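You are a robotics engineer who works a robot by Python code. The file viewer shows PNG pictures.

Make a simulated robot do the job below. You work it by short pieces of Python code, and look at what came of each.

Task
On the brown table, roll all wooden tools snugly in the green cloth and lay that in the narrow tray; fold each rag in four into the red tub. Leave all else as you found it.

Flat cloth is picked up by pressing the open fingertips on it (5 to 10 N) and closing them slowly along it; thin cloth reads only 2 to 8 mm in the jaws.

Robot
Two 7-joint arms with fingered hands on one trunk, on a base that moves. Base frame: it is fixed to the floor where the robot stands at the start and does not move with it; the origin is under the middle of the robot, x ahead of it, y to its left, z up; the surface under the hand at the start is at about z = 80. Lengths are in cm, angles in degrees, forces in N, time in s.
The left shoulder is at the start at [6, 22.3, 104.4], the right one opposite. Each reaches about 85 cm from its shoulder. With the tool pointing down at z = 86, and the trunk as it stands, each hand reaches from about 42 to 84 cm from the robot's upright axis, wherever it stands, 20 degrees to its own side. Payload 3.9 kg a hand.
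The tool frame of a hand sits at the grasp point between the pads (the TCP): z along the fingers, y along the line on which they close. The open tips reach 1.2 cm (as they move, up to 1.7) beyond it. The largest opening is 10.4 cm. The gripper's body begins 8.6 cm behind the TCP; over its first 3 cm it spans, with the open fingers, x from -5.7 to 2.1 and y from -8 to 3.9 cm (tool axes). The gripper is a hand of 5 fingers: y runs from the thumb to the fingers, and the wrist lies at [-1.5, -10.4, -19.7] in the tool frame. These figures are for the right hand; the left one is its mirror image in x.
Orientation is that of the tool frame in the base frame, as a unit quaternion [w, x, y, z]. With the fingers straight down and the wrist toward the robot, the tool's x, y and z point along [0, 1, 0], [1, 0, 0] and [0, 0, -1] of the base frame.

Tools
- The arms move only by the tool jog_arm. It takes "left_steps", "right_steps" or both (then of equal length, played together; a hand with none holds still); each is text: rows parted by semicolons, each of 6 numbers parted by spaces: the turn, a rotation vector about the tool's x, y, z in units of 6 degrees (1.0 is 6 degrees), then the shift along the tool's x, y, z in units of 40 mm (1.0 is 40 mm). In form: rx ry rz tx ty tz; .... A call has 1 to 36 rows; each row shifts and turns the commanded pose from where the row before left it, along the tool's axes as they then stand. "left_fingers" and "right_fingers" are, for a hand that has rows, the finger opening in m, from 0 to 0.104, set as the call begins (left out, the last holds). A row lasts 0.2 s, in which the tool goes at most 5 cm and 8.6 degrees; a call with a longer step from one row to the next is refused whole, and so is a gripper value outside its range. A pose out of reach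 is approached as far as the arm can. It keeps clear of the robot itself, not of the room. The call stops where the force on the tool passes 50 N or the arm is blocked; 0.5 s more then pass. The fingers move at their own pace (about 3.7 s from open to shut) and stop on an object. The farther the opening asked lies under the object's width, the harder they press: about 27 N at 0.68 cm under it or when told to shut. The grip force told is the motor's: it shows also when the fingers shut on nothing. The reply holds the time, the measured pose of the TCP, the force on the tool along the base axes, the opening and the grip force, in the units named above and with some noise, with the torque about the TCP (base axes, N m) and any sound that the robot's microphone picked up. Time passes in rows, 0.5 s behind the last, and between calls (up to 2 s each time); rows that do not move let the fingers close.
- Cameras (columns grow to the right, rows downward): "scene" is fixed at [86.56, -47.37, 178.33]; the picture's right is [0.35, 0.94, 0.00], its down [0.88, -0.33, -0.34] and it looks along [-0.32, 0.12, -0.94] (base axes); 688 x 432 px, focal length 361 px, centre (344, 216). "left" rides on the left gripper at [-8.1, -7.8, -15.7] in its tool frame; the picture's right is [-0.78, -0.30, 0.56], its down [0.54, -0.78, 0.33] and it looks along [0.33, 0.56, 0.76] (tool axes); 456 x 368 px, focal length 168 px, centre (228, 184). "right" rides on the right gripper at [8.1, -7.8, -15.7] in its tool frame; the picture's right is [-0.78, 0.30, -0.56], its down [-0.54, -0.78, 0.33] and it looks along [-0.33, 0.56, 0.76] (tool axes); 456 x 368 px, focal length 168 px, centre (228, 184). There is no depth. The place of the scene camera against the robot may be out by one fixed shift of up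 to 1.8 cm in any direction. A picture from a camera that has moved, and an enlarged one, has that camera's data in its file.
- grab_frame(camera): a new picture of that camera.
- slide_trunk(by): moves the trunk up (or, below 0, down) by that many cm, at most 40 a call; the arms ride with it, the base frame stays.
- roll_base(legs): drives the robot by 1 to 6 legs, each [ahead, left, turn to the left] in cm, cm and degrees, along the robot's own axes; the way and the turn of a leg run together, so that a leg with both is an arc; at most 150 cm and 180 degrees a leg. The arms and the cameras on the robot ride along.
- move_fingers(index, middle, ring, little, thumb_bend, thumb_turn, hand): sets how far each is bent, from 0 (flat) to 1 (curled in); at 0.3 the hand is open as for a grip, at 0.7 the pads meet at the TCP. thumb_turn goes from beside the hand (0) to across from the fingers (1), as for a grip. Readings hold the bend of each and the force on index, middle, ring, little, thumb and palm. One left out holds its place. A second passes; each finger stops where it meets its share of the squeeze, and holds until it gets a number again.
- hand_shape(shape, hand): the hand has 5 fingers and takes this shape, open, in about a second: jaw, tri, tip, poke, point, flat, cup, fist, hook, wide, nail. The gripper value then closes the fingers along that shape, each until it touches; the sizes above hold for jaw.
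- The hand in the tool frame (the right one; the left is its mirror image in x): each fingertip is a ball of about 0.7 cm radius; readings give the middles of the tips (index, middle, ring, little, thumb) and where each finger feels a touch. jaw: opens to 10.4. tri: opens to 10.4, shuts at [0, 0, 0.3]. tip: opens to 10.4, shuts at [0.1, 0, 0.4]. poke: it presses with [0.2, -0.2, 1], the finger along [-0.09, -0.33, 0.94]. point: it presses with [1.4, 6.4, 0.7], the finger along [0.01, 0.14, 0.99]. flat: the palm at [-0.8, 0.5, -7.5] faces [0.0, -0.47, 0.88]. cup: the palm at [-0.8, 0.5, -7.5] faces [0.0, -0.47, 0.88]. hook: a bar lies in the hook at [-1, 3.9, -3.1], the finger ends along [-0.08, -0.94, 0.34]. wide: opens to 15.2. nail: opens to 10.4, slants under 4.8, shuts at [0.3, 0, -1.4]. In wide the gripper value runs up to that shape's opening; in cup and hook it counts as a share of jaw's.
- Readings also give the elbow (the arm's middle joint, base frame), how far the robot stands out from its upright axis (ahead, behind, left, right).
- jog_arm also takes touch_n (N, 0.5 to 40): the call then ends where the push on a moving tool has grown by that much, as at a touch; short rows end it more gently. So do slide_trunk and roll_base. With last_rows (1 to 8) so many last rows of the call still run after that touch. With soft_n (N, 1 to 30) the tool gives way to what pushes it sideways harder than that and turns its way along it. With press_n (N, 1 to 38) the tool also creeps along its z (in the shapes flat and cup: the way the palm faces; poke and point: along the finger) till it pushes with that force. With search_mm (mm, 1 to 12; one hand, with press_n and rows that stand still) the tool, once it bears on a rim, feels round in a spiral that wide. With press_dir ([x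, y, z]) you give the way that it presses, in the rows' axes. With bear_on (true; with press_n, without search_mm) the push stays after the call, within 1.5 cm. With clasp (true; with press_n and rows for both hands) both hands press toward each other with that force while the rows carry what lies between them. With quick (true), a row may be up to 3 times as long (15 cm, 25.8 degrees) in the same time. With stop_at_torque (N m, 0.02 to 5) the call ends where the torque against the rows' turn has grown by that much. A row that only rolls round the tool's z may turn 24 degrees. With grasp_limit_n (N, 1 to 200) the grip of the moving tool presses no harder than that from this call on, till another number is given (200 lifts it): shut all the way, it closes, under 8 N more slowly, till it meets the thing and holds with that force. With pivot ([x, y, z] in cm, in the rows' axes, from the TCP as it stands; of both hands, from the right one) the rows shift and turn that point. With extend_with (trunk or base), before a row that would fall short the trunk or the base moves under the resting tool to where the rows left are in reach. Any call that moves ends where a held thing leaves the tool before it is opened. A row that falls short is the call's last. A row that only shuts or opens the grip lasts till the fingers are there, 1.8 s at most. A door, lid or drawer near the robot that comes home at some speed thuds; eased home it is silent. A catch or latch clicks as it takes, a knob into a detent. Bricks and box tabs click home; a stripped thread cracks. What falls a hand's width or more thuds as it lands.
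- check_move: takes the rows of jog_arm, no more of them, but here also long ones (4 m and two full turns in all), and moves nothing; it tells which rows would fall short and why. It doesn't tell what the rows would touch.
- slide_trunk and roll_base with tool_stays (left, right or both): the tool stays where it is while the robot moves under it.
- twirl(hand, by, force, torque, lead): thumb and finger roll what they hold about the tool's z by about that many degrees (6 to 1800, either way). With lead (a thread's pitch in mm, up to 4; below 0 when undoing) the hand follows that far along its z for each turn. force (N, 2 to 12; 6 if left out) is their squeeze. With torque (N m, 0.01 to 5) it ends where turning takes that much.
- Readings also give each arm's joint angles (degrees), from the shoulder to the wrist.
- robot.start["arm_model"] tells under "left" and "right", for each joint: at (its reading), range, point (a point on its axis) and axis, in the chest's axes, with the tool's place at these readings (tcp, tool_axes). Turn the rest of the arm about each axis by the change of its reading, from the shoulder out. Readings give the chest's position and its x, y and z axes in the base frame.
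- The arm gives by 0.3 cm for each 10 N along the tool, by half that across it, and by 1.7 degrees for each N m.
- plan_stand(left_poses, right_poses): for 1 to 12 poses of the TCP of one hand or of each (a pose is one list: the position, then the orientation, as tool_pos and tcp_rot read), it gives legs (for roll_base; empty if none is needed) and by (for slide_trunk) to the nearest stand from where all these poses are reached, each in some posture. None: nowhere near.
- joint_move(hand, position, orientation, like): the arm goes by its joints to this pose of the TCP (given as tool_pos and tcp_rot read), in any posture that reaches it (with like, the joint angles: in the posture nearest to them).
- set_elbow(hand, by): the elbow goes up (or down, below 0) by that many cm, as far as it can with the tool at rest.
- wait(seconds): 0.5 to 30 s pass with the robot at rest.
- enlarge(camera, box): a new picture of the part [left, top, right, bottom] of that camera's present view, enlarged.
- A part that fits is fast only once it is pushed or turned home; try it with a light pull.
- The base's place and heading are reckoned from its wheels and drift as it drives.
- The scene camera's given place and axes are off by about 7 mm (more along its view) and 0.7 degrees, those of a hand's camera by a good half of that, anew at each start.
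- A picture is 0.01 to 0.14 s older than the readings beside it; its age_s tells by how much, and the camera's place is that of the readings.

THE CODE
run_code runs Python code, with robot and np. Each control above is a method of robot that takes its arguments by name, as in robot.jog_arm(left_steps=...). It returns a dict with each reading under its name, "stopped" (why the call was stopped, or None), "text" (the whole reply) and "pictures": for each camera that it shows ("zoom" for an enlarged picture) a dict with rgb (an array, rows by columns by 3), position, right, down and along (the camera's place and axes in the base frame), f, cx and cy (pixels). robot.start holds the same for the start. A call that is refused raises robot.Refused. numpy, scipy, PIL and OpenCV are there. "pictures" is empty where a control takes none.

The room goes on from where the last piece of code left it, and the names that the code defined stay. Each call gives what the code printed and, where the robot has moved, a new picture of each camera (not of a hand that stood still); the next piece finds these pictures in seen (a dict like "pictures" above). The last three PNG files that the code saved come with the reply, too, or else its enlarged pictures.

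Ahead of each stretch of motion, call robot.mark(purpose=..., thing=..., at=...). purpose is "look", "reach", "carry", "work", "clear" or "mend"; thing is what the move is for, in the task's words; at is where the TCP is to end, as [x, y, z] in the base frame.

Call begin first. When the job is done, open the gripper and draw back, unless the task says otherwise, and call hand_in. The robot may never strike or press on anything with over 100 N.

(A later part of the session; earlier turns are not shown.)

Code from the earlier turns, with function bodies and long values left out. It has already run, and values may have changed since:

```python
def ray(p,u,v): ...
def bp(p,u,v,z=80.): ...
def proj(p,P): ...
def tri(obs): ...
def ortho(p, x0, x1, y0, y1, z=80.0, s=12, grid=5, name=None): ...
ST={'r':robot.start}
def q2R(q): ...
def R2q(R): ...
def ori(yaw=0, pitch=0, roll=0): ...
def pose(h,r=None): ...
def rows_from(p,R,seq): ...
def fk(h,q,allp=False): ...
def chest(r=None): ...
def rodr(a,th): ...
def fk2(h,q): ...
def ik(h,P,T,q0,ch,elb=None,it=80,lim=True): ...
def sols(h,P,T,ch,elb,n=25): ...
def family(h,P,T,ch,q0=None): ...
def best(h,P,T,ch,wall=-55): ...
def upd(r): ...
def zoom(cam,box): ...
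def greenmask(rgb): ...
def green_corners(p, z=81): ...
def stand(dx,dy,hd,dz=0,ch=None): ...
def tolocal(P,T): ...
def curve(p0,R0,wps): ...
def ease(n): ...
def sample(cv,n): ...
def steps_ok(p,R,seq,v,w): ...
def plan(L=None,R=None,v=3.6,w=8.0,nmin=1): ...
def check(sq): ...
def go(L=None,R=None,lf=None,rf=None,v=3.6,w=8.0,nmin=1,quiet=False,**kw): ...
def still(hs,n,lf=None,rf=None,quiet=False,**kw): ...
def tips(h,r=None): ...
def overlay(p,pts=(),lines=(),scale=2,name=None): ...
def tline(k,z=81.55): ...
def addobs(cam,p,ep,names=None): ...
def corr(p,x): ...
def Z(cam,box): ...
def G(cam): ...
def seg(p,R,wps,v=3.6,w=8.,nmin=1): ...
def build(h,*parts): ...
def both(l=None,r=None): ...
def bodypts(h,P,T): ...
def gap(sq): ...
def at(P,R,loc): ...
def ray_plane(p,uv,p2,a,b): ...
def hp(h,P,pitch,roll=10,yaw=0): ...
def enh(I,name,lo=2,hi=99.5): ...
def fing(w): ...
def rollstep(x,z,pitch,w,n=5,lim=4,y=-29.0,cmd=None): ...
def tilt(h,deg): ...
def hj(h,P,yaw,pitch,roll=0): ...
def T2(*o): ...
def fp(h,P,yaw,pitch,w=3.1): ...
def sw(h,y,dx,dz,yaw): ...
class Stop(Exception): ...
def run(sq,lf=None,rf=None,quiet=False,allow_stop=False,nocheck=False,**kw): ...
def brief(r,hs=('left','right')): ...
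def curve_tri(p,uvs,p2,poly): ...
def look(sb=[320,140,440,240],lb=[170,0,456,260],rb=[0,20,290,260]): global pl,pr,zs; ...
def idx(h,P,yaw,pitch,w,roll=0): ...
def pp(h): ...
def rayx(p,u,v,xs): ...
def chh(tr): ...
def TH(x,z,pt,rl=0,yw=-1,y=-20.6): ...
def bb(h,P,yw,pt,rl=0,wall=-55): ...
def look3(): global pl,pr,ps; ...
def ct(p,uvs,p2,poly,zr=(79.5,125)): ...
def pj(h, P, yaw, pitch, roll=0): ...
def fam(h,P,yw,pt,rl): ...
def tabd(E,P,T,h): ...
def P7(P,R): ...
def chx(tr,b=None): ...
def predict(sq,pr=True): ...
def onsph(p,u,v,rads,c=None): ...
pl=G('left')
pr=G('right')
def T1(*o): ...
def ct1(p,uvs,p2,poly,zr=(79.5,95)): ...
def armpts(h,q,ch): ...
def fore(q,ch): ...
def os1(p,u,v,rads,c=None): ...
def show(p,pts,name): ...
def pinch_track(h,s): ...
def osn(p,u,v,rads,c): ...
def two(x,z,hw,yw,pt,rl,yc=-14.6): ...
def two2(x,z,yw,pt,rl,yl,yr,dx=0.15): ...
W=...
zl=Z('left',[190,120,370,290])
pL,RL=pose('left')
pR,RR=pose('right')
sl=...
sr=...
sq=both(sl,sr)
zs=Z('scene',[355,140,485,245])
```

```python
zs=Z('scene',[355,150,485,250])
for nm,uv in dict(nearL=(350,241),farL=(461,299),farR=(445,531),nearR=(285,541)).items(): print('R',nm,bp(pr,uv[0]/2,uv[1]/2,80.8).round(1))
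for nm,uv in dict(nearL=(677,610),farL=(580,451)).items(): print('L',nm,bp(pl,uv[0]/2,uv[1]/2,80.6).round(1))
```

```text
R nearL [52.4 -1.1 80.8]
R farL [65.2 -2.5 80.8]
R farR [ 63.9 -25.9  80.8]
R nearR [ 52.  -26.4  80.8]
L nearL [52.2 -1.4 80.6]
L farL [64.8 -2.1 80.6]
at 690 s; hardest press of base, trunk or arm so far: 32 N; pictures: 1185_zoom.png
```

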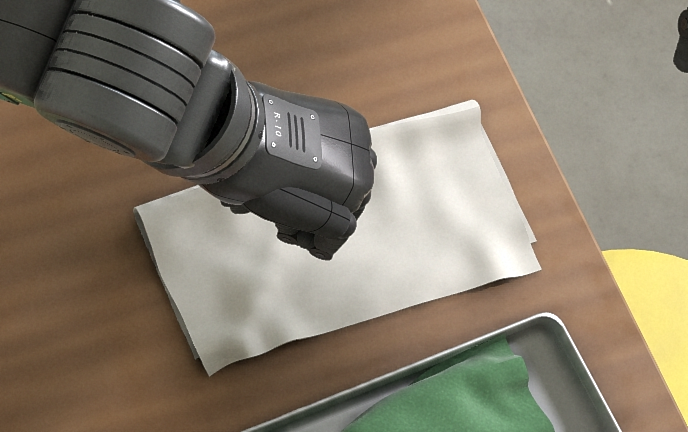

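```python
robot.mark(purpose='reach',thing='middle of the folded grey rag',at=[57.7,-13.8,82])
upd(robot.hand_shape(shape='jaw',hand='right'))
T=ori(89,0,0)
sq=plan(R=[(np.array([57.8,-14.6,86.]),ori(86,0,0)),(np.array([57.7,-13.8,82.0]),T)],v=1.5,w=4)
w=predict(sq);print(gap(sq),check(sq)[:80])
run(sq,rf=5.2)
robot.mark(purpose='work',thing='grey rag',at=[57.7,-13.8,81.4])
r=still(['right'],4,press_n=9)
print(tips('right').round(1))
```

```text
right n 10 err 0.0 margin 28.0 elb ymin -45.6 table 18.8 (now 20.1) end [ 50.   5. -51.  68.  70. -77. -56.] [ 33. -40.  99.]
(np.float64(13.5), 6) every row is in reach
t 693.1 stopped: None {'hardest press of base, trunk or arm so far': '32 N'}
  right pos [57.57, -13.76, 81.95] F [-0.6, 0.0, -0.6] w 5.16 gf 0.0 ff [0.0, 0.0, 0.0, 0.1, 0.0, 0.0] elb [33.4, -40.4, 98.5] q [50, 5, -51, 69, 69, -78, -55]
t 694.5 stopped: None {'hardest press of base, trunk or arm so far': '32 N'}
  right pos [57.66, -13.68, 81.26] F [-1.9, -1.0, 10.5] w 5.21 gf 0.0 ff [0.1, 0.0, 0.0, 0.1, 0.0, 0.1] elb [33.19, -40.2, 98.3] q [50, 5, -51, 68, 69, -76, -56]
[[ 57.1 -10.4  80.9]
 [ 58.8 -10.5  80.9]
 [ 60.4 -10.4  81.3]
 [ 62.  -10.2  82.5]
 [ 57.6 -17.2  80.9]]
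at 694 s; hardest press of base, trunk or arm so far: 32 N; pictures: scene, right
```

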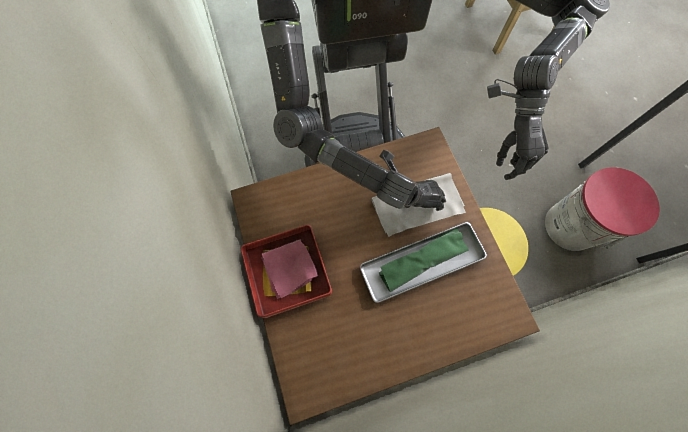

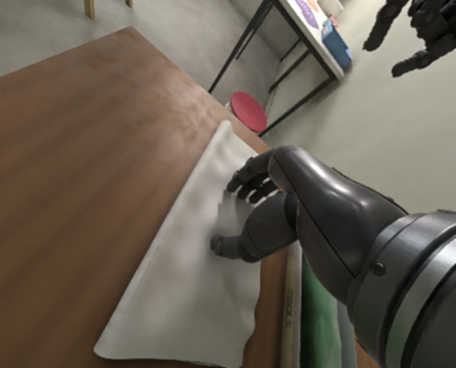

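```python
r=still(['right'],13,rf=0,press_n=9,grasp_limit_n=10)
print(tips('right').round(1))
zs=Z('scene',[355,150,485,250]);zl=Z('left',[280,130,456,320]);zr=Z('right',[110,130,290,330])
```

```text
t 699.6 stopped: None {'hardest press of base, trunk or arm so far': '32 N'}
  right pos [57.66, -13.64, 81.37] F [-0.9, -0.6, 9.2] w 0.0 gf 9.8 ff [0.1, 0.0, 0.0, 0.0, 0.0, 0.1] elb [33.19, -40.2, 98.3] q [50, 5, -51, 68, 69, -77, -56]
[[ 57.2 -13.5  81. ]
 [ 58.8 -13.6  80.9]
 [ 60.4 -13.7  81.4]
 [ 61.8 -13.6  82.6]
 [ 57.5 -15.   80.9]]
at 700 s; hardest press of base, trunk or arm so far: 32 N; pictures: scene, right, 1195_zoom.png, 1196_zoom.png, 1197_zoom.png
```

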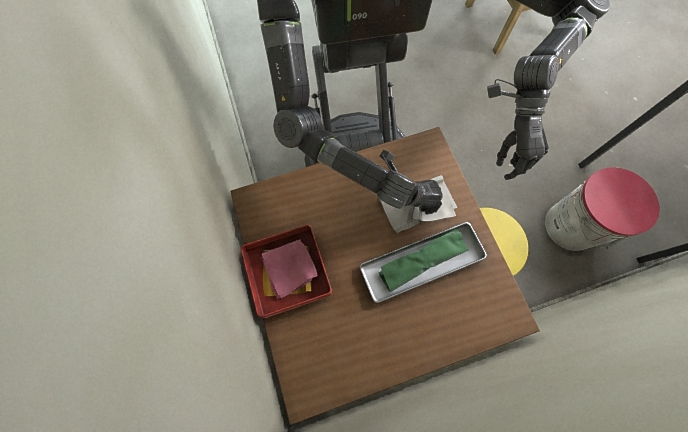

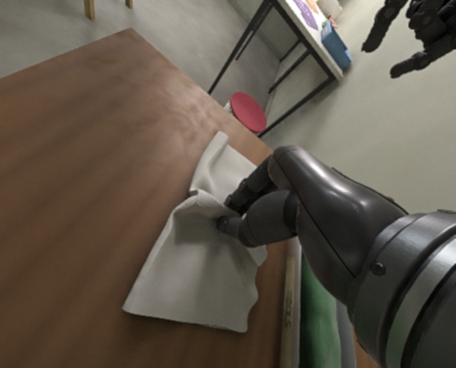

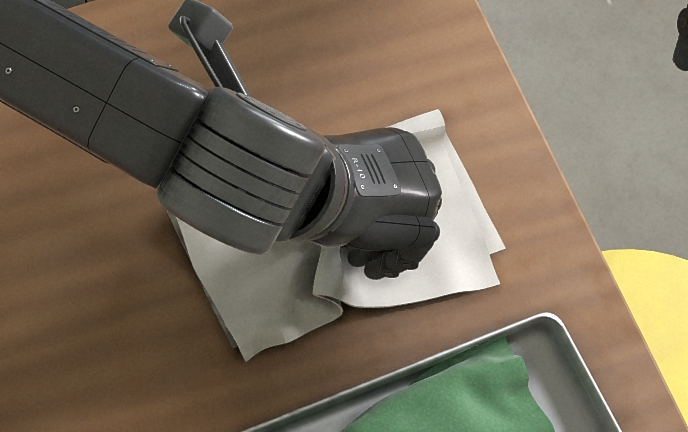

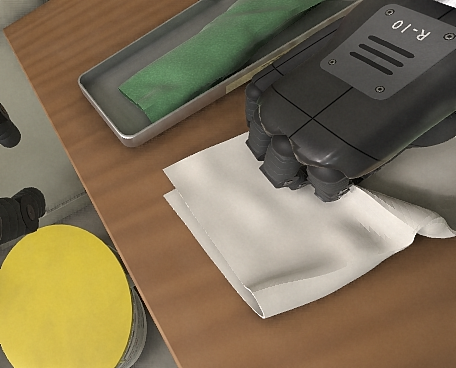

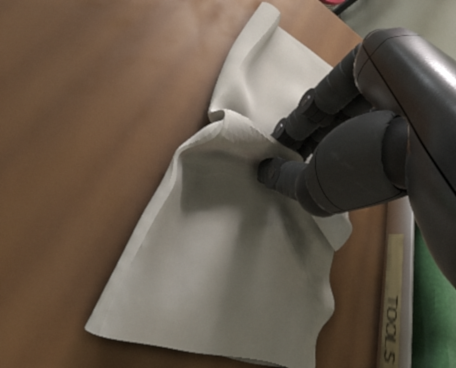

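```python
robot.mark(purpose='carry',thing='folded grey rag',at=[61,-55.2,87])
p,R=pose('right')
sq=plan(R=[(p+[0,0,5],R),(p+[0,-.7,11.5],ori(85,1,0)),(np.array([58,-22,99.]),ori(62,8,0))],v=2.0,w=6)
w=predict(sq);print(gap(sq),check(sq)[:80])
run(sq)
look3()
zr=Z('right',[110,150,290,330])
```

```text
right n 15 err 0.0 margin 28.0 elb ymin -48.4 table 18.7 (now 18.5) end [ 53.  19. -37.  97.  68. -83. -21.] [ 32. -48. 101.]
(np.float64(11.9), 5) every row is in reach
t 703.1 stopped: None {'hardest press of base, trunk or arm so far': '32 N'}
  right pos [58.01, -22.06, 98.45] F [0.0, 0.2, -0.6] w 0.0 gf 10.0 ff [0.0, 0.0, 0.0, 0.0, 0.0, 0.0] elb [31.8, -48.5, 100.6] q [52, 19, -37, 97, 67, -83, -21]
at 704 s; hardest press of base, trunk or arm so far: 32 N; pictures: scene, right, a.png, b.png
```

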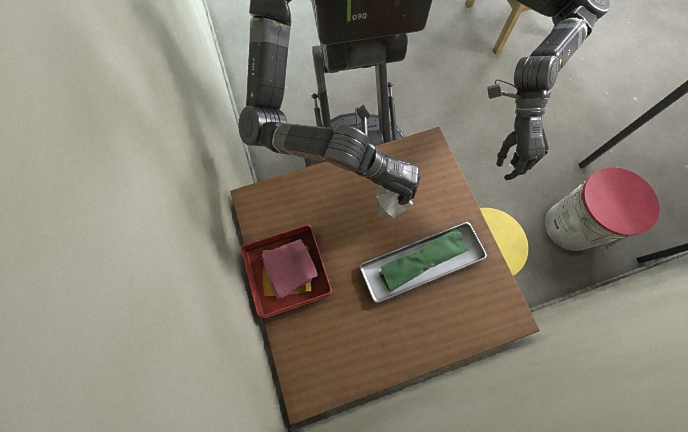

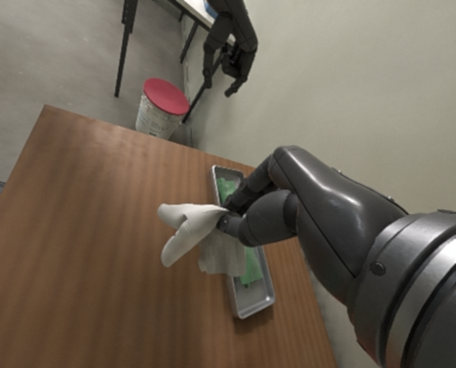

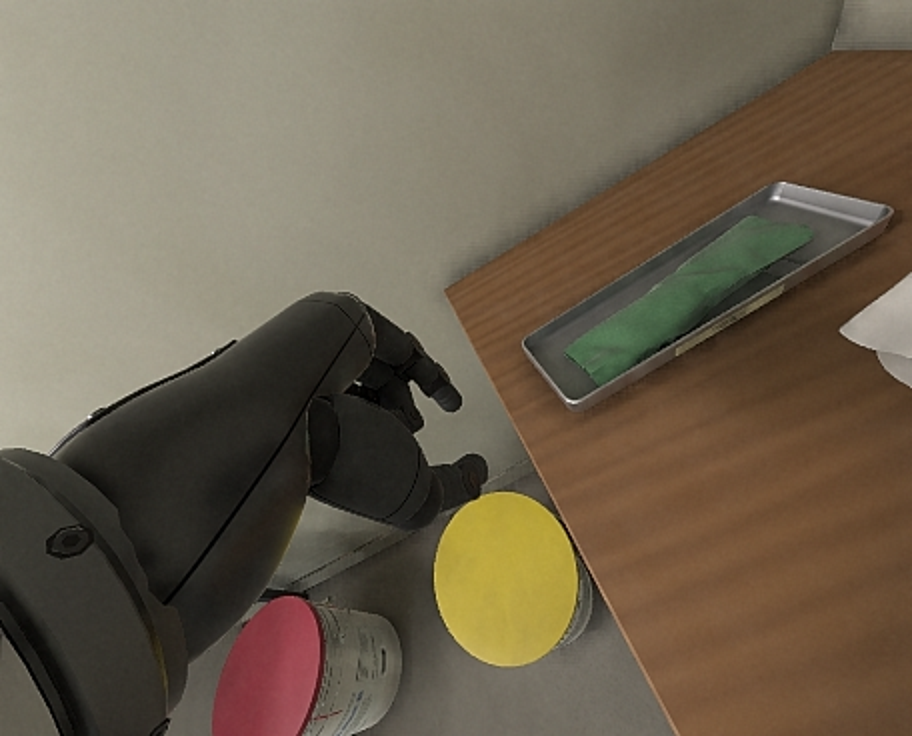

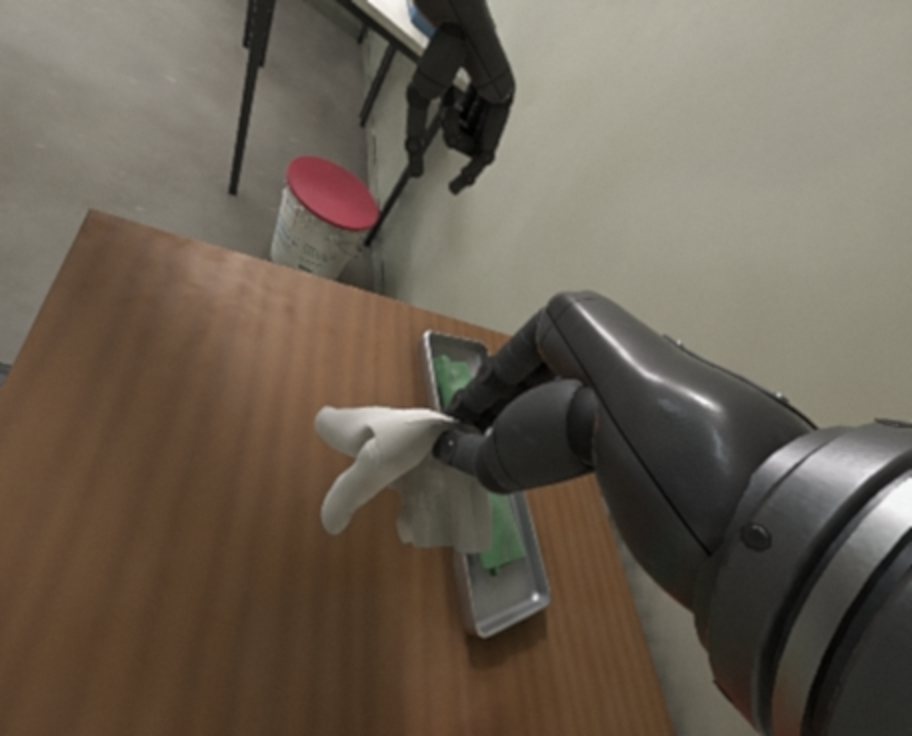

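```python
zr=Z('right',[140,180,270,295]);zs=Z('scene',[355,170,440,235]);zt=Z('scene',[230,215,350,325])
```

```text
at 704 s; hardest press of base, trunk or arm so far: 32 N; pictures: 1207_zoom.png, 1208_zoom.png, 1209_zoom.png
```

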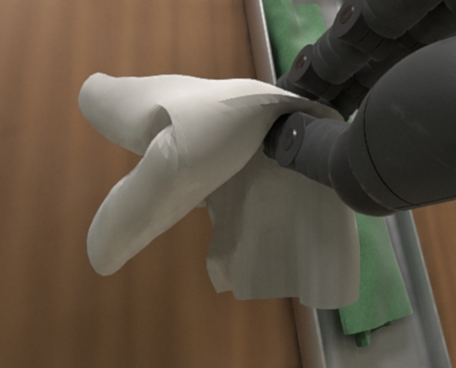

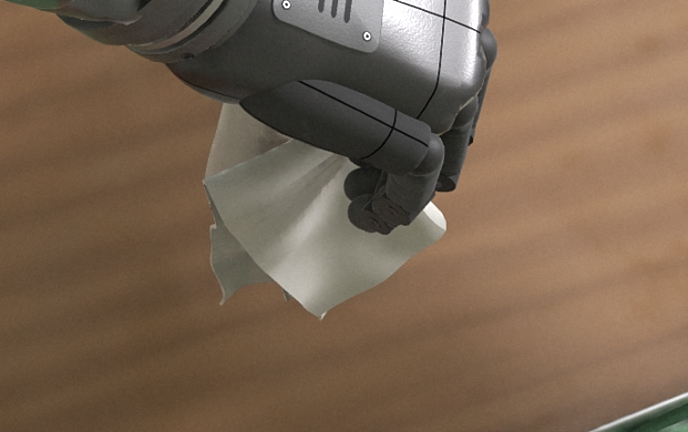

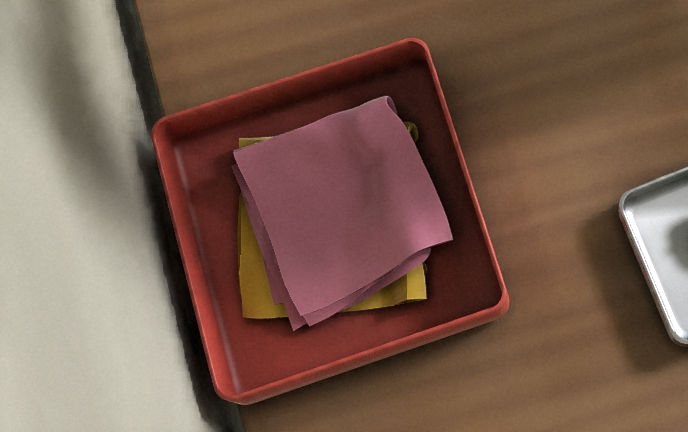

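```python
p,R=pose('right');c=p+R@np.array([-.3,-.6,.4]);print(c.round(1))
def tl(P): return None if P is None else (R.T@(np.array(P)-p)).round(1).tolist()
for nm,uv in dict(foldcorner_fingerside=(97,76),foldcorner_thumbside=(102,274),ridge_end=(168,110),bottom_mid=(205,205),b2=(222,290),b3=(320,308),b4=(357,298)).items():
    o=osn(zr,*uv,[6,10,11,12] if nm=='ridge_end' else [9.5,10.5,11.5,12.5],c);print(nm,[None if x is None else tl(x[1]) for x in o])
for nm,uv in dict(ridge_end=(204,181),c1=(322,317),c2=(222,304),c3=(445,228)).items():
    o=osn(zs,*uv,[6,7] if nm=='ridge_end' else [10.5,11.5,12.5],c);print('S',nm,[None if x is None else tl(x[1]) for x in o])
for nm,uv in dict(a=(233,152),b=(390,97),c=(452,239),d=(307,325),e=(292,331)).items(): print('pink',nm,bp(zt,*uv,83).round(1))
for nm,uv in dict(a=(153,125),b=(420,38),c=(510,310),d=(228,404)).items(): print('tub',nm,bp(zt,*uv,85.8).round(1))
```

```text
[ 58.  -22.7  98. ]
foldcorner_fingerside [[5.7, -0.1, 7.7], [5.6, 0.3, 9.1], [5.5, 0.8, 10.3], [5.3, 1.2, 11.4]]
foldcorner_thumbside [[1.8, -6.8, 7.3], [1.4, -6.7, 8.7], [1.1, -6.6, 10.1], [0.8, -6.6, 11.4]]
ridge_end [[2.8, -0.7, 5.5], [1.7, 0.9, 10.1], [1.5, 1.3, 11.1], [1.2, 1.6, 12.1]]
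bottom_mid [[-1.8, -2.4, 9.6], [-2.2, -2.2, 10.5], [-2.6, -1.9, 11.6], [-3.0, -1.7, 12.5]]
b2 [[-3.4, -5.6, 7.9], [-3.9, -5.5, 9.0], [-4.5, -5.4, 10.0], [-4.9, -5.3, 11.0]]
b3 [[-7.0, -5.0, 5.6], [-7.7, -4.8, 6.6], [-8.3, -4.6, 7.6], [-9.0, -4.5, 8.5]]
b4 [[-8.1, -4.1, 4.6], [-8.8, -3.9, 5.7], [-9.5, -3.7, 6.6], [-10.2, -3.6, 7.4]]
S ridge_end [[-1.9, -6.0, 2.5], [-1.0, -6.2, 4.6]]
S c1 [[-4.1, -1.5, 10.1], [-3.7, -1.6, 11.3], [-3.3, -1.6, 12.5]]
S c2 [[-4.3, -5.3, 8.8], [-3.8, -5.4, 10.2], [-3.5, -5.6, 11.4]]
S c3 [[0.1, 3.0, 10.2], [0.6, 3.0, 11.3], [1.0, 3.0, 12.3]]
pink a [ 57.3 -60.   83. ]
pink b [ 57.3 -48.7  83. ]
pink c [ 68.1 -47.9  83. ]
pink d [ 70.2 -58.6  83. ]
pink e [ 70.2 -59.6  83. ]
tub a [ 54.6 -64.1  85.8]
tub b [ 54.9 -45.5  85.8]
tub c [ 74.2 -45.9  85.8]
tub d [ 73.6 -64.3  85.8]
at 704 s; hardest press of base, trunk or arm so far: 32 N; pictures: none, as the robot has not moved
```

```python
Wc=[(np.array([59.5,-38,100.3]),ori(28,5,0)),(np.array([58.6,-50.5,100.]),ori(3,2,0)),(np.array([58.0,-54.1,96.2]),ori(-2,0,0))]
Wl=[(np.array([59.8,-54.1,93.4]),ori(-2,-3,0)),(np.array([64,-54.2,90.2]),ori(-2,-8,0)),(np.array([68.1,-54.3,86.8]),ori(-2,-12,0))]
sq=plan(R=Wc+Wl,v=2.4,w=6.5)
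predict(sq);print(check(sq)[:200])
q=np.array(ST['r']['right_joint angles']);o=[]
for P,T in sq['right']: q,e,E,m=ik('right',P,T,q,chest(),it=20);o.append((round(E[1],1),round(E[2],1),int(m),float(fore(q,chest())[3])))
print(o[::3],o[-1])
ch=chest();print(fam('right',(58,-54.1,96.2),-2,0,0)[:4],fam('right',(68.1,-54.3,86.8),-2,-12,0)[:4])
```

```text
right n 26 err 0.0 margin 28.0 elb ymin -59.6 table 21.1 (now 20.9) end [ 59.  26. -32.  52.  42. -75.  -2.] [ 32. -52. 105.]
every row is in reach
[(np.float64(-48.7), np.float64(100.7), 31, -49.5), (np.float64(-51.2), np.float64(101.1), 31, -52.1), (np.float64(-53.6), np.float64(101.5), 30, -54.7), (np.float64(-55.8), np.float64(102.0), 30, -57.0), (np.float64(-57.8), np.float64(102.5), 29, -59.1), (np.float64(-59.2), np.float64(103.1), 28, -60.6), (np.float64(-59.1), np.float64(102.0), 32, -60.6), (np.float64(-56.2), np.float64(102.4), 34, -57.7), (np.float64(-52.7), np.float64(104.3), 39, -55.6)] (np.float64(-52.1), np.float64(104.7), 40, -55.7)
[(0, 12, [28, -45, 95]), (15, 16, [25, -50, 96]), (30, 22, [23, -55, 98]), (45, 30, [21, -59, 102])] [(0, 32, [34, -45, 102]), (15, 34, [33, -48, 102]), (30, 37, [33, -50, 103]), (45, 41, [32, -53, 105])]
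at 704 s; hardest press of base, trunk or arm so far: 32 N; pictures: scene
```

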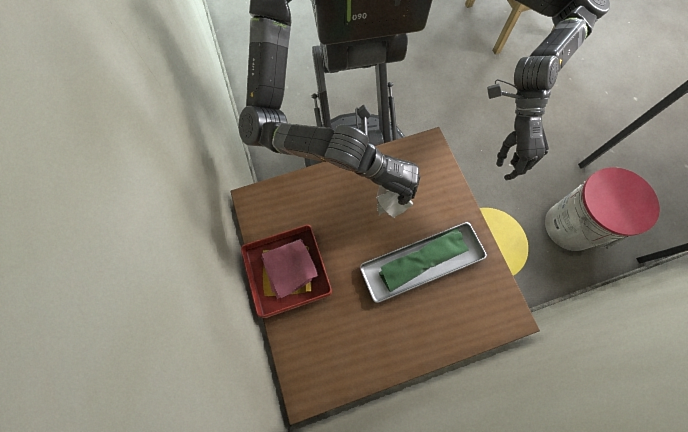

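```python
robot.mark(purpose='carry',thing='folded grey rag',at=[68.1,-54.3,86.8])
r=upd(robot.set_elbow(hand='right',by=-5));brief(r,['right'])
Wc=[(np.array([59.5,-38,100.3]),ori(27,5,0)),(np.array([58.6,-50.5,100.]),ori(1,2,0)),(np.array([58.0,-54.1,96.2]),ori(-4,0,0))]
sq=plan(R=Wc,v=2.4,w=6.5)
w=predict(sq);n=len(sq['right']);k=int(n*.62)
assert w>-54
run({'right':sq['right'][:k]})
b={'right':sq['right'][k:]};w=predict(b)
assert w>-54
run(b)
zr=Z('right',[110,150,290,330]);zt=Z('scene',[220,195,350,325])
```

```text
t 705.3 stopped: None {'hardest press of base, trunk or arm so far': '32 N'}
  right pos [58.01, -22.01, 98.45] F [-0.3, 0.0, -0.6] w 0.0 gf 10.2 ff [0.0, 0.0, 0.0, 0.1, 0.0, 0.1] elb [31.4, -39.0, 96.1] q [44, 1, -16, 97, 50, -101, -32]
right n 17 err 0.0 margin 12.0 elb ymin -49.6 table 16.7 (now 16.6) end [ 37.  21.   5.  99.  26. -99.  -5.] [ 25. -50.  96.]
t 707.8 stopped: None {'hardest press of base, trunk or arm so far': '32 N'}
  right pos [59.34, -41.95, 100.33] F [-0.7, -0.2, -0.6] w 0.0 gf 10.5 ff [0.1, 0.0, 0.0, 0.0, 0.0, 0.1] elb [27.3, -51.2, 97.9] q [43, 24, -11, 104, 43, -96, -4]
right n 7 err 0.0 margin 18.0 elb ymin -54.0 table 20.1 (now 19.7) end [ 37.  31.  -4.  99.  34. -94.   4.] [ 23. -54.  98.]
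Traceback (most recent call last):
  File "code295", line 9, in <module>
    assert w>-54
           ^^^^^
AssertionError
at 708 s; hardest press of base, trunk or arm so far: 32 N; pictures: scene, right
```

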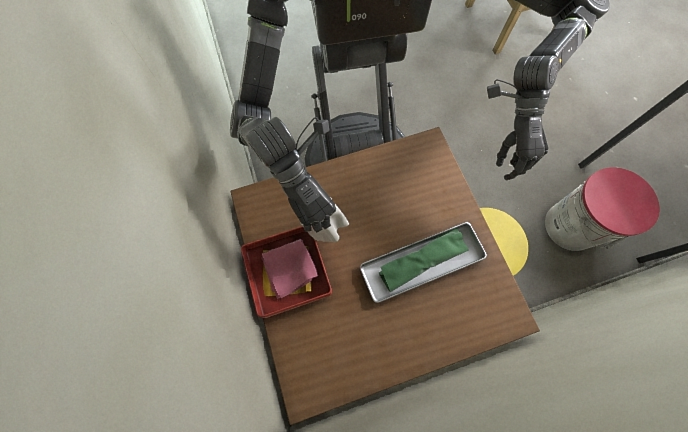

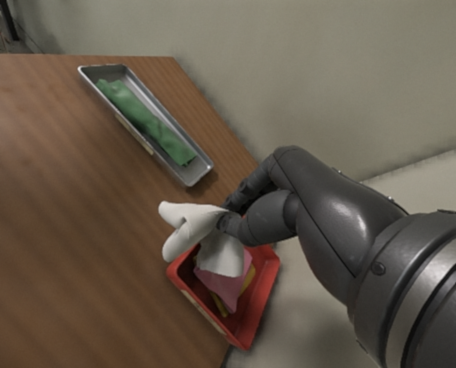

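```python
r=upd(robot.set_elbow(hand='right',by=-2));brief(r,['right'])
Wc=[(np.array([58.9,-50.5,99.7]),ori(1,10,0)),(np.array([58.3,-54.1,96.2]),ori(-4,9,0))]
sq=plan(R=Wc,v=2.2,w=6.5)
w=predict(sq);assert w>-52.5
run(sq)
zr=Z('right',[110,150,290,330]);zt=Z('scene',[220,195,350,325])
```

```text
t 710.2 stopped: None {'hardest press of base, trunk or arm so far': '32 N'}
  right pos [59.37, -41.82, 100.33] F [-0.6, 0.4, -0.8] w 0.0 gf 9.8 ff [0.1, 0.0, 0.1, 0.1, 0.0, 0.1] elb [29.0, -45.8, 96.1] q [42, 13, -2, 104, 33, -104, -13]
right n 8 err 0.0 margin 12.0 elb ymin -47.9 table 17.5 (now 17.4) end [ 32.  18.  10. 104.  25. -91.  -8.] [ 24. -48.  93.]
t 713.0 stopped: None {'hardest press of base, trunk or arm so far': '32 N'}
  right pos [58.33, -54.19, 96.21] F [-0.9, 0.5, -0.5] w 0.0 gf 9.6 ff [0.1, 0.0, 0.1, 0.0, 0.1, 0.0] elb [23.6, -48.1, 93.4] q [32, 18, 9, 105, 24, -91, -8]
at 713 s; hardest press of base, trunk or arm so far: 32 N; pictures: scene, right, 1219_zoom.png, 1220_zoom.png
```

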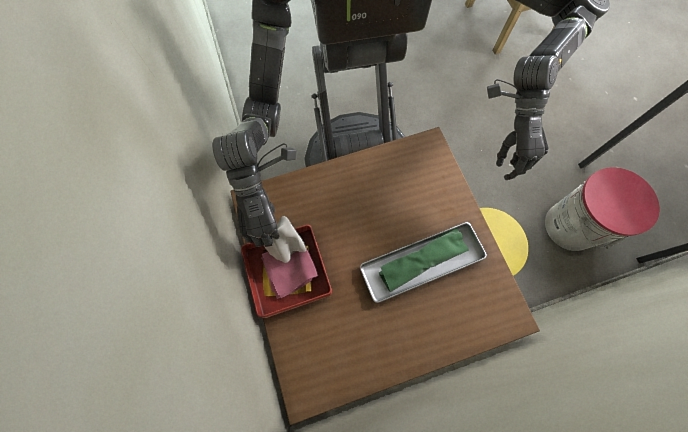

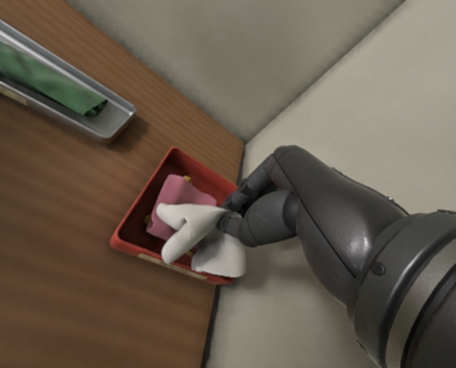

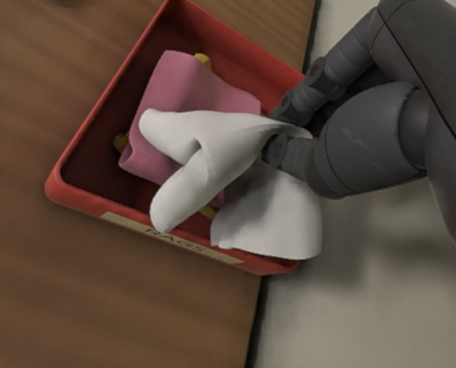

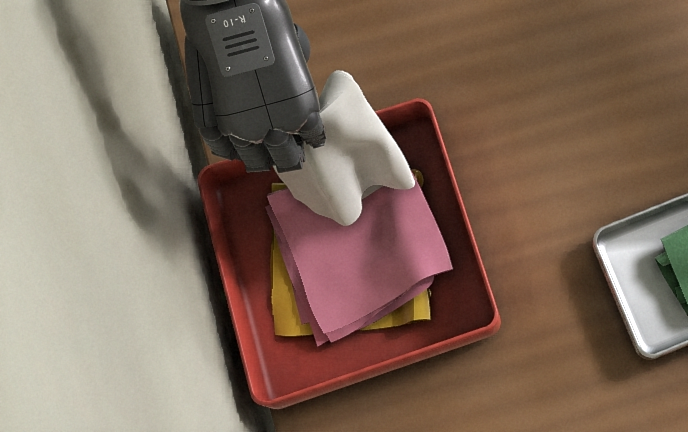

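```python
print('fold corner finger side',T1((zt,413,186),(zr,143,116)))
print('fold corner thumb side',T1((zt,340,71),(zr,160,232)))
print('lobe',[bp(zt,345,225,z).round(1) for z in (85,86)])
print('pink near L',T1((zt,417,185),(zr,122,160)),'far L',T1((zt,452,270),(zr,166,51)))
p,R=pose('right');c=p+R@np.array([-.3,-.6,.4])
print([osn(zr,u,v,[r_],c)[0][1] for u,v,r_ in ((215,245,11.5),(318,255,7.5),(290,258,9))])
```

```text
fold corner finger side ([61.06, -48.64, 84.41], [0.03, 0.03])
fold corner thumb side ([52.43, -51.01, 91.28], [0.04, 0.04])
lobe [array([ 62.4, -54.6,  85. ]), array([ 62.6, -54.5,  86. ])]
pink near L ([59.43, -48.9, 78.68], [0.5, 0.5]) far L ([68.28, -47.93, 83.44], [0.02, 0.02])
[[54.0, -57.0, 85.2], [53.5, -60.0, 93.1], [53.6, -60.1, 90.1]]
at 713 s; hardest press of base, trunk or arm so far: 32 N; pictures: none, as the robot has not moved
```

```python
Wc=[(np.array([63,-54.3,98.6]),ori(-3,16,0)),(np.array([69,-54.4,98.4]),ori(-2,24,0)),(np.array([71.8,-54.4,95.8]),ori(-2,28,0))]
sq=plan(R=Wc,v=2.2,w=6.5)
w=predict(sq);assert w>-53
robot.mark(purpose='carry',thing='folded grey rag',at=[60.8,-54.6,86.9])
run(sq)
zr=Z('right',[110,150,290,330]);zt=Z('scene',[220,215,360,345]);zl=Z('left',[370,0,456,110])
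```

```text
right n 9 err 0.0 margin 25.0 elb ymin -47.9 table 17.0 (now 18.0) end [ 39.  13.   8.  81.  26. -57. -19.] [ 28. -45.  95.]
t 715.9 stopped: None {'hardest press of base, trunk or arm so far': '32 N'}
  right pos [71.8, -54.4, 95.73] F [-0.5, 0.3, -1.0] w 0.0 gf 9.5 ff [0.0, 0.1, 0.1, 0.0, 0.0, 0.0] elb [27.8, -45.5, 94.9] q [39, 12, 8, 82, 26, -58, -19]
at 716 s; hardest press of base, trunk or arm so far: 32 N; pictures: scene, right, 1224_zoom.png, 1225_zoom.png, 1226_zoom.png
```

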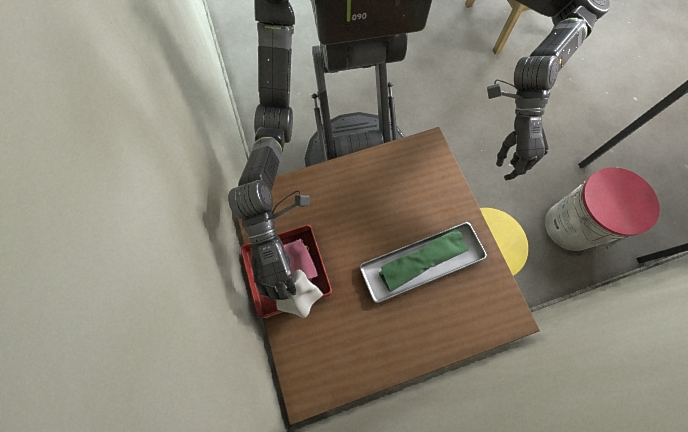

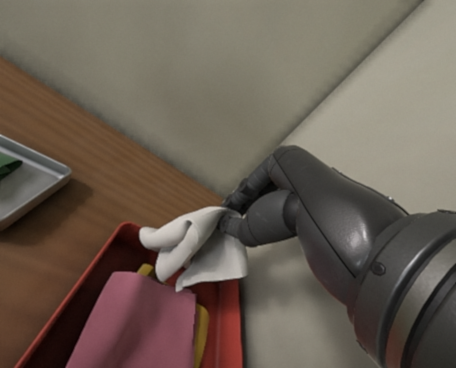

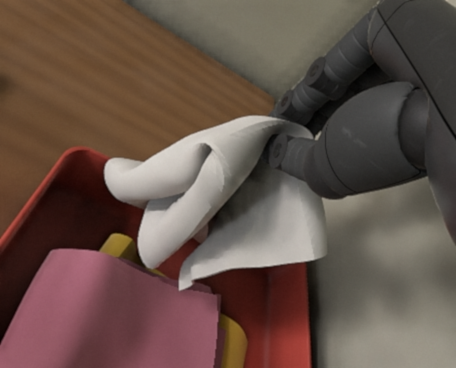

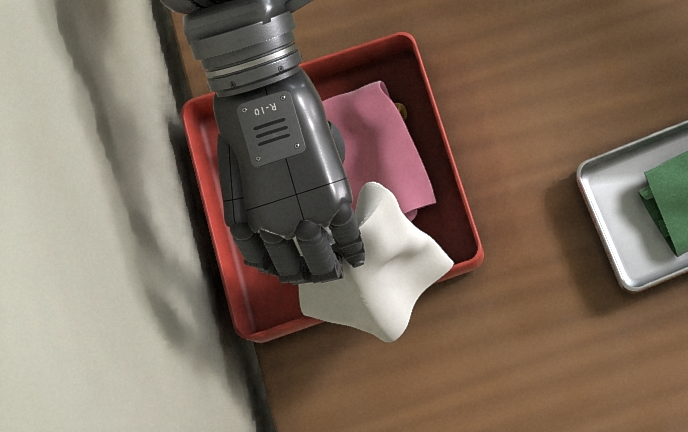

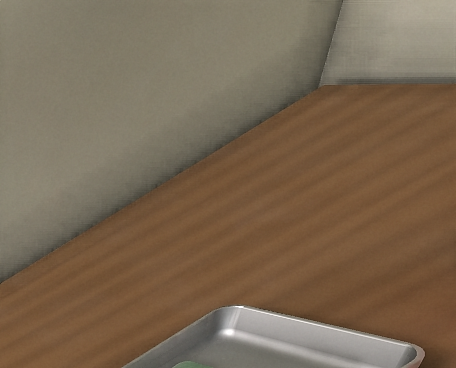

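```python
p,R=pose('right');c=p+R@np.array([-.3,-.6,.4]);print(c.round(1))
print('free corner',osn(zr,180,288,[10.5,11.3,12],c))
print('side edge mid',osn(zr,250,267,[8,9,10],c))
print('ridge end free',osn(zr,325,255,[6.5,7.5,8.5],c))
print('ridge end fold',T1((zr,148,265),(zt,372,182)),'fold corner',T1((zr,108,165),(zt,454,262)))
print('scene',[osn(zt,u,v,[10,11,12],c) for u,v in ((392,342),(302,312))])
```

```text
[ 71.4 -54.7  95.1]
free corner [[[62.1, -50.1, 96.3], [67.3, -54.8, 85.5]], [[61.6, -49.6, 97.3], [67.8, -55.3, 84.4]], [[61.2, -49.3, 98.2], [68.2, -55.6, 83.6]]]
side edge mid [[[63.7, -52.7, 95.6], [68.1, -57.6, 88.4]], [[63.0, -52.0, 96.7], [68.8, -58.3, 87.3]], [[62.4, -51.3, 97.7], [69.4, -59.0, 86.3]]]
ridge end free [[[65.2, -56.3, 95.8], [67.4, -59.3, 92.9]], [[64.2, -55.0, 97.1], [68.4, -60.6, 91.7]], [[63.5, -54.0, 98.0], [69.1, -61.6, 90.7]]]
ridge end fold ([66.19, -51.66, 88.72], [0.13, 0.13]) fold corner ([73.25, -48.11, 84.83], [0.11, 0.11])
scene [[[[78.9, -53.0, 101.6], [77.4, -54.1, 87.1]], [[79.0, -52.9, 102.9], [77.3, -54.2, 85.8]], [[79.1, -52.8, 104.1], [77.2, -54.3, 84.6]]], [[[75.6, -57.3, 103.8], [73.1, -59.7, 86.6]], [[75.8, -57.2, 104.9], [72.9, -59.8, 85.5]], [[75.9, -57.0, 106.0], [72.8, -60.0, 84.4]]]]
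at 716 s; hardest press of base, trunk or arm so far: 32 N; pictures: none, as the robot has not moved
```

```python
robot.mark(purpose='carry',thing='folded grey rag',at=[60.8,-54.6,86.9])
Wl=[(np.array([70.4,-54.6,93.4]),ori(-2,19,0)),(np.array([67.6,-54.7,91.4]),ori(-2,9,0))]
sq=plan(R=Wl,v=1.3,w=4)
w=predict(sq);assert w>-53
run(sq)
zr=Z('right',[110,150,290,330]);zt=Z('scene',[220,215,360,345])
```

```text
right n 7 err 0.0 margin 36.0 elb ymin -46.7 table 17.0 (now 16.8) end [ 41.  15.   5.  79.  22. -75. -15.] [ 28. -47.  96.]
t 717.7 stopped: None {'hardest press of base, trunk or arm so far': '32 N'}
  right pos [67.59, -54.62, 91.44] F [0.1, -0.1, -0.9] w 0.0 gf 10.0 ff [0.0, 0.0, 0.1, 0.1, 0.0, 0.0] elb [28.2, -46.8, 96.0] q [41, 15, 5, 80, 22, -75, -14]
at 718 s; hardest press of base, trunk or arm so far: 32 N; pictures: scene, right, 1230_zoom.png, 1231_zoom.png
```

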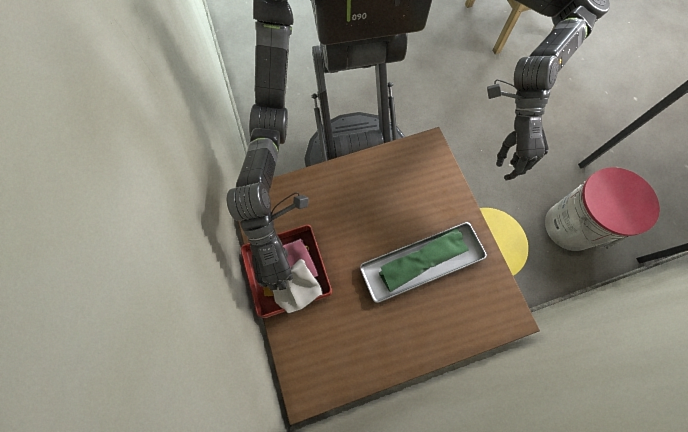

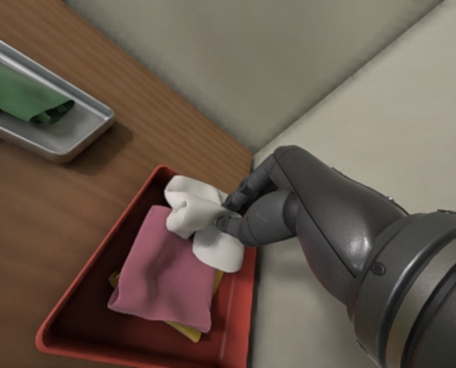

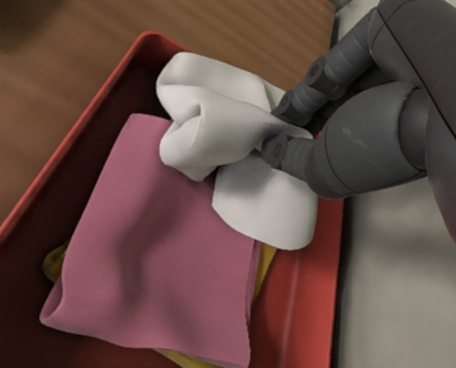

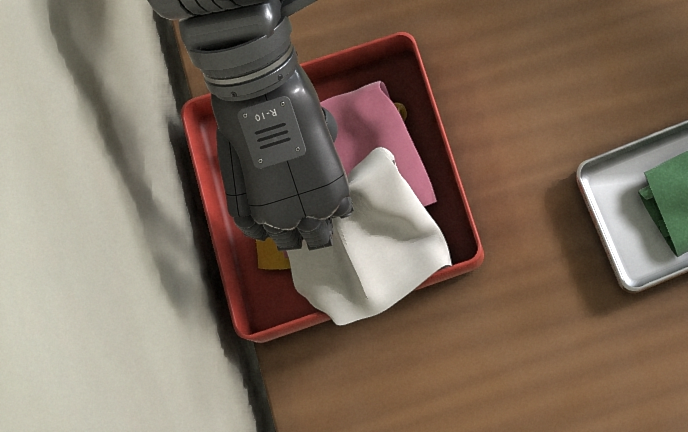

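```python
zr=Z('right',[155,168,265,280]);zt=Z('scene',[262,250,332,322])
```

```text
at 718 s; hardest press of base, trunk or arm so far: 32 N; pictures: 1233_zoom.png, 1234_zoom.png
```

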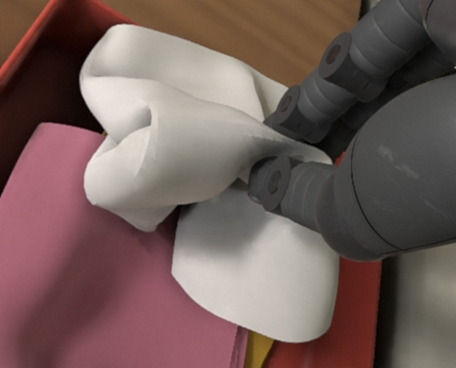

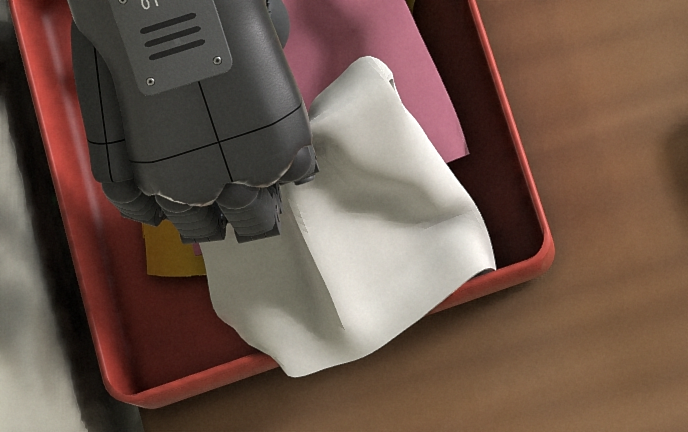

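```python
p,R=pose('right');c=p+R@np.array([-.3,-.6,.4]);print(c.round(1),zr['position'].round(1))
for nm,uv in dict(foldcorner=(153,230),fold_knee=(87,185),freecorner=(172,272),bottom=(178,212),side1=(235,325),side2=(315,340),side3=(337,280),pinkfarR=(240,328),pinkfarL=(40,124)).items():
    print(nm,[(bp(zr,*uv,z).round(1).tolist(),np.linalg.norm(bp(zr,*uv,z)-c).round(1)) for z in (83.5,84.5,86,88)])
print('notch',osn(zr,152,110,[5,6,7],c))
for uv in ((152,110),(87,185),(100,205),(150,150)): print(uv,ct1(zr,[uv],zt,[(310,110),(345,72),(368,56),(392,72),(398,105),(440,160),(482,210),(495,268)],zr=(82,95)))
print('upper fold corner',T1((zr,112,27),(zt,495,268)))
```

```text
[ 67.1 -54.9  90.9] [ 57.5 -46.3 105.6]
foldcorner [([66.1, -53.8, 83.5], np.float64(7.6)), ([65.7, -53.5, 84.5], np.float64(6.7)), ([65.1, -53.0, 86.0], np.float64(5.7)), ([64.3, -52.3, 88.0], np.float64(4.8))]
fold_knee [([66.6, -50.6, 83.5], np.float64(8.6)), ([66.2, -50.4, 84.5], np.float64(7.9)), ([65.6, -50.1, 86.0], np.float64(7.1)), ([64.8, -49.7, 88.0], np.float64(6.4))]
freecorner [([64.8, -55.2, 83.5], np.float64(7.8)), ([64.5, -54.8, 84.5], np.float64(6.9)), ([64.0, -54.2, 86.0], np.float64(5.9)), ([63.3, -53.4, 88.0], np.float64(5.0))]
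bottom [([67.2, -54.6, 83.5], np.float64(7.5)), ([66.8, -54.3, 84.5], np.float64(6.5)), ([66.1, -53.7, 86.0], np.float64(5.2)), ([65.2, -52.9, 88.0], np.float64(4.0))]
side1 [([63.8, -58.7, 83.5], np.float64(9.0)), ([63.5, -58.1, 84.5], np.float64(8.0)), ([63.1, -57.3, 86.0], np.float64(6.8)), ([62.5, -56.1, 88.0], np.float64(5.6))]
side2 [([64.5, -62.9, 83.5], np.float64(11.3)), ([64.2, -62.2, 84.5], np.float64(10.1)), ([63.7, -61.0, 86.0], np.float64(8.6)), ([63.0, -59.5, 88.0], np.float64(6.8))]
side3 [([67.5, -63.8, 83.5], np.float64(11.6)), ([67.1, -63.0, 84.5], np.float64(10.4)), ([66.4, -61.8, 86.0], np.float64(8.5)), ([65.5, -60.2, 88.0], np.float64(6.3))]
pinkfarR [([63.8, -58.9, 83.5], np.float64(9.1)), ([63.5, -58.4, 84.5], np.float64(8.1)), ([63.1, -57.5, 86.0], np.float64(6.9)), ([62.5, -56.4, 88.0], np.float64(5.6))]
pinkfarL [([68.1, -47.8, 83.5], np.float64(10.3)), ([67.6, -47.7, 84.5], np.float64(9.6)), ([66.9, -47.6, 86.0], np.float64(8.8)), ([65.9, -47.5, 88.0], np.float64(8.0))]
notch [[[66.4, -49.9, 91.1], [67.9, -50.5, 88.7]], [[65.3, -49.5, 92.9], [69.0, -51.0, 86.9]], [[64.6, -49.2, 94.1], [69.8, -51.3, 85.6]]]
(152, 110) [([65.6, -49.6, 92.4], 0)]
(87, 185) [([64.7, -49.7, 88.1], 0)]
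(100, 205) [([64.1, -50.2, 88.6], 0)]
(150, 150) [([64.8, -50.1, 91.8], 0)]
upper fold corner ([73.33, -48.33, 84.56], [0.03, 0.03])
at 718 s; hardest press of base, trunk or arm so far: 32 N; pictures: none, as the robot has not moved
```

```python
Wc=[(np.array([66.5,-54.5,95.5]),ori(-2,11,0)),(np.array([61.5,-54.3,98.6]),ori(-3,13,0)),(np.array([56.8,-54.1,98.2]),ori(-4,13,0)),(np.array([55.0,-54.1,95.8]),ori(-4,11,0))]
sq=plan(R=Wc,v=2.0,w=5)
w=predict(sq);assert w>-52.5
robot.mark(purpose='mend',thing='folded grey rag',at=[55,-54.1,95.8])
run(sq)
zr=Z('right',[120,160,280,320]);zt=Z('scene',[220,195,350,325])
```

```text
right n 12 err 0.0 margin 23.0 elb ymin -47.8 table 17.7 (now 17.6) end [ 25.  18.  14. 112.  27. -92.  -9.] [ 21. -47.  92.]
t 721.5 stopped: None {'hardest press of base, trunk or arm so far': '32 N'}
  right pos [54.97, -54.14, 95.88] F [-0.4, 0.2, -1.1] w 0.0 gf 9.8 ff [0.0, 0.0, 0.1, 0.0, 0.1, 0.1] elb [21.0, -47.7, 91.8] q [26, 18, 14, 112, 26, -93, -9]
at 722 s; hardest press of base, trunk or arm so far: 32 N; pictures: scene, right, 1237_zoom.png, 1238_zoom.png
```

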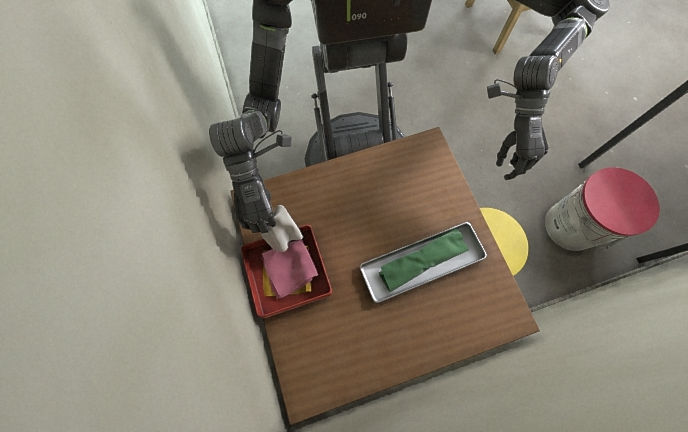

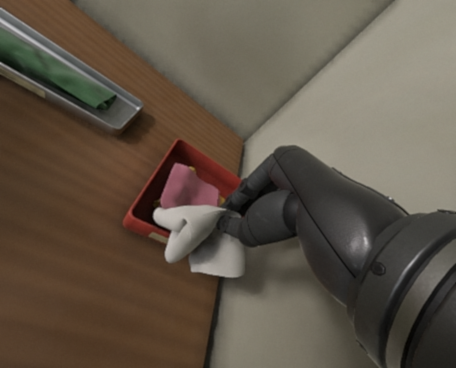

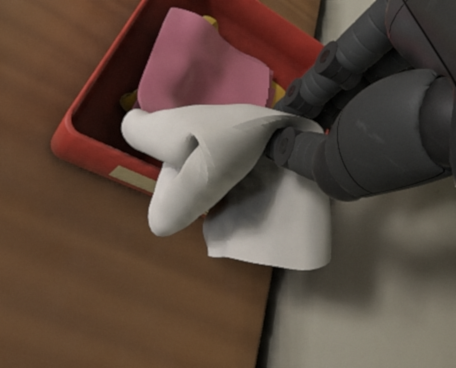

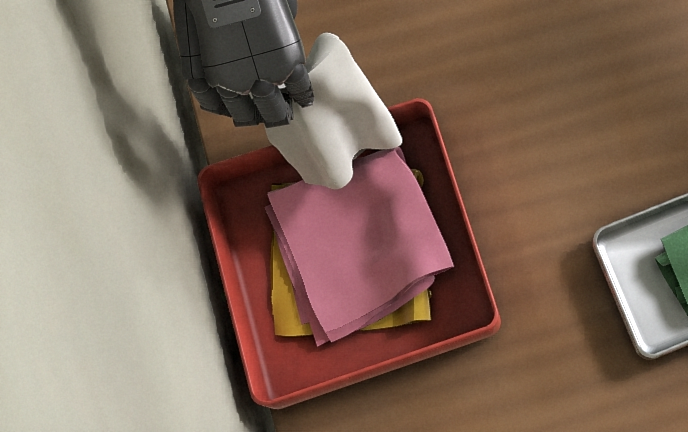

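```python
Wl=[(np.array([56.2,-54.1,93.7]),ori(-4,9,0)),(np.array([59.7,-54.1,91.5]),ori(-3,4,0)),(np.array([64,-54.2,89.2]),ori(-2,-3,0)),(np.array([68.3,-54.2,87.0]),ori(-2,-10,0))]
sq=plan(R=Wl,v=1.3,w=4)
w=predict(sq);assert w>-53
robot.mark(purpose='carry',thing='folded grey rag',at=[68.3,-54.2,87])
run(sq)
zr=Z('right',[100,150,290,350]);zt=Z('scene',[230,215,350,325])
```

```text
right n 15 err 0.0 margin 23.0 elb ymin -47.4 table 17.5 (now 18.7) end [ 54.  14.  -2.  54.  17. -81. -14.] [ 33. -47. 101.]
t 725.3 stopped: None {'hardest press of base, trunk or arm so far': '32 N'}
  right pos [68.39, -54.18, 87.01] F [-0.8, -0.1, -0.6] w 0.0 gf 9.8 ff [0.0, 0.0, 0.1, 0.1, 0.0, 0.0] elb [33.1, -46.9, 101.2] q [54, 14, -2, 55, 17, -81, -14]
at 725 s; hardest press of base, trunk or arm so far: 32 N; pictures: scene, right, 1242_zoom.png, 1243_zoom.png
```

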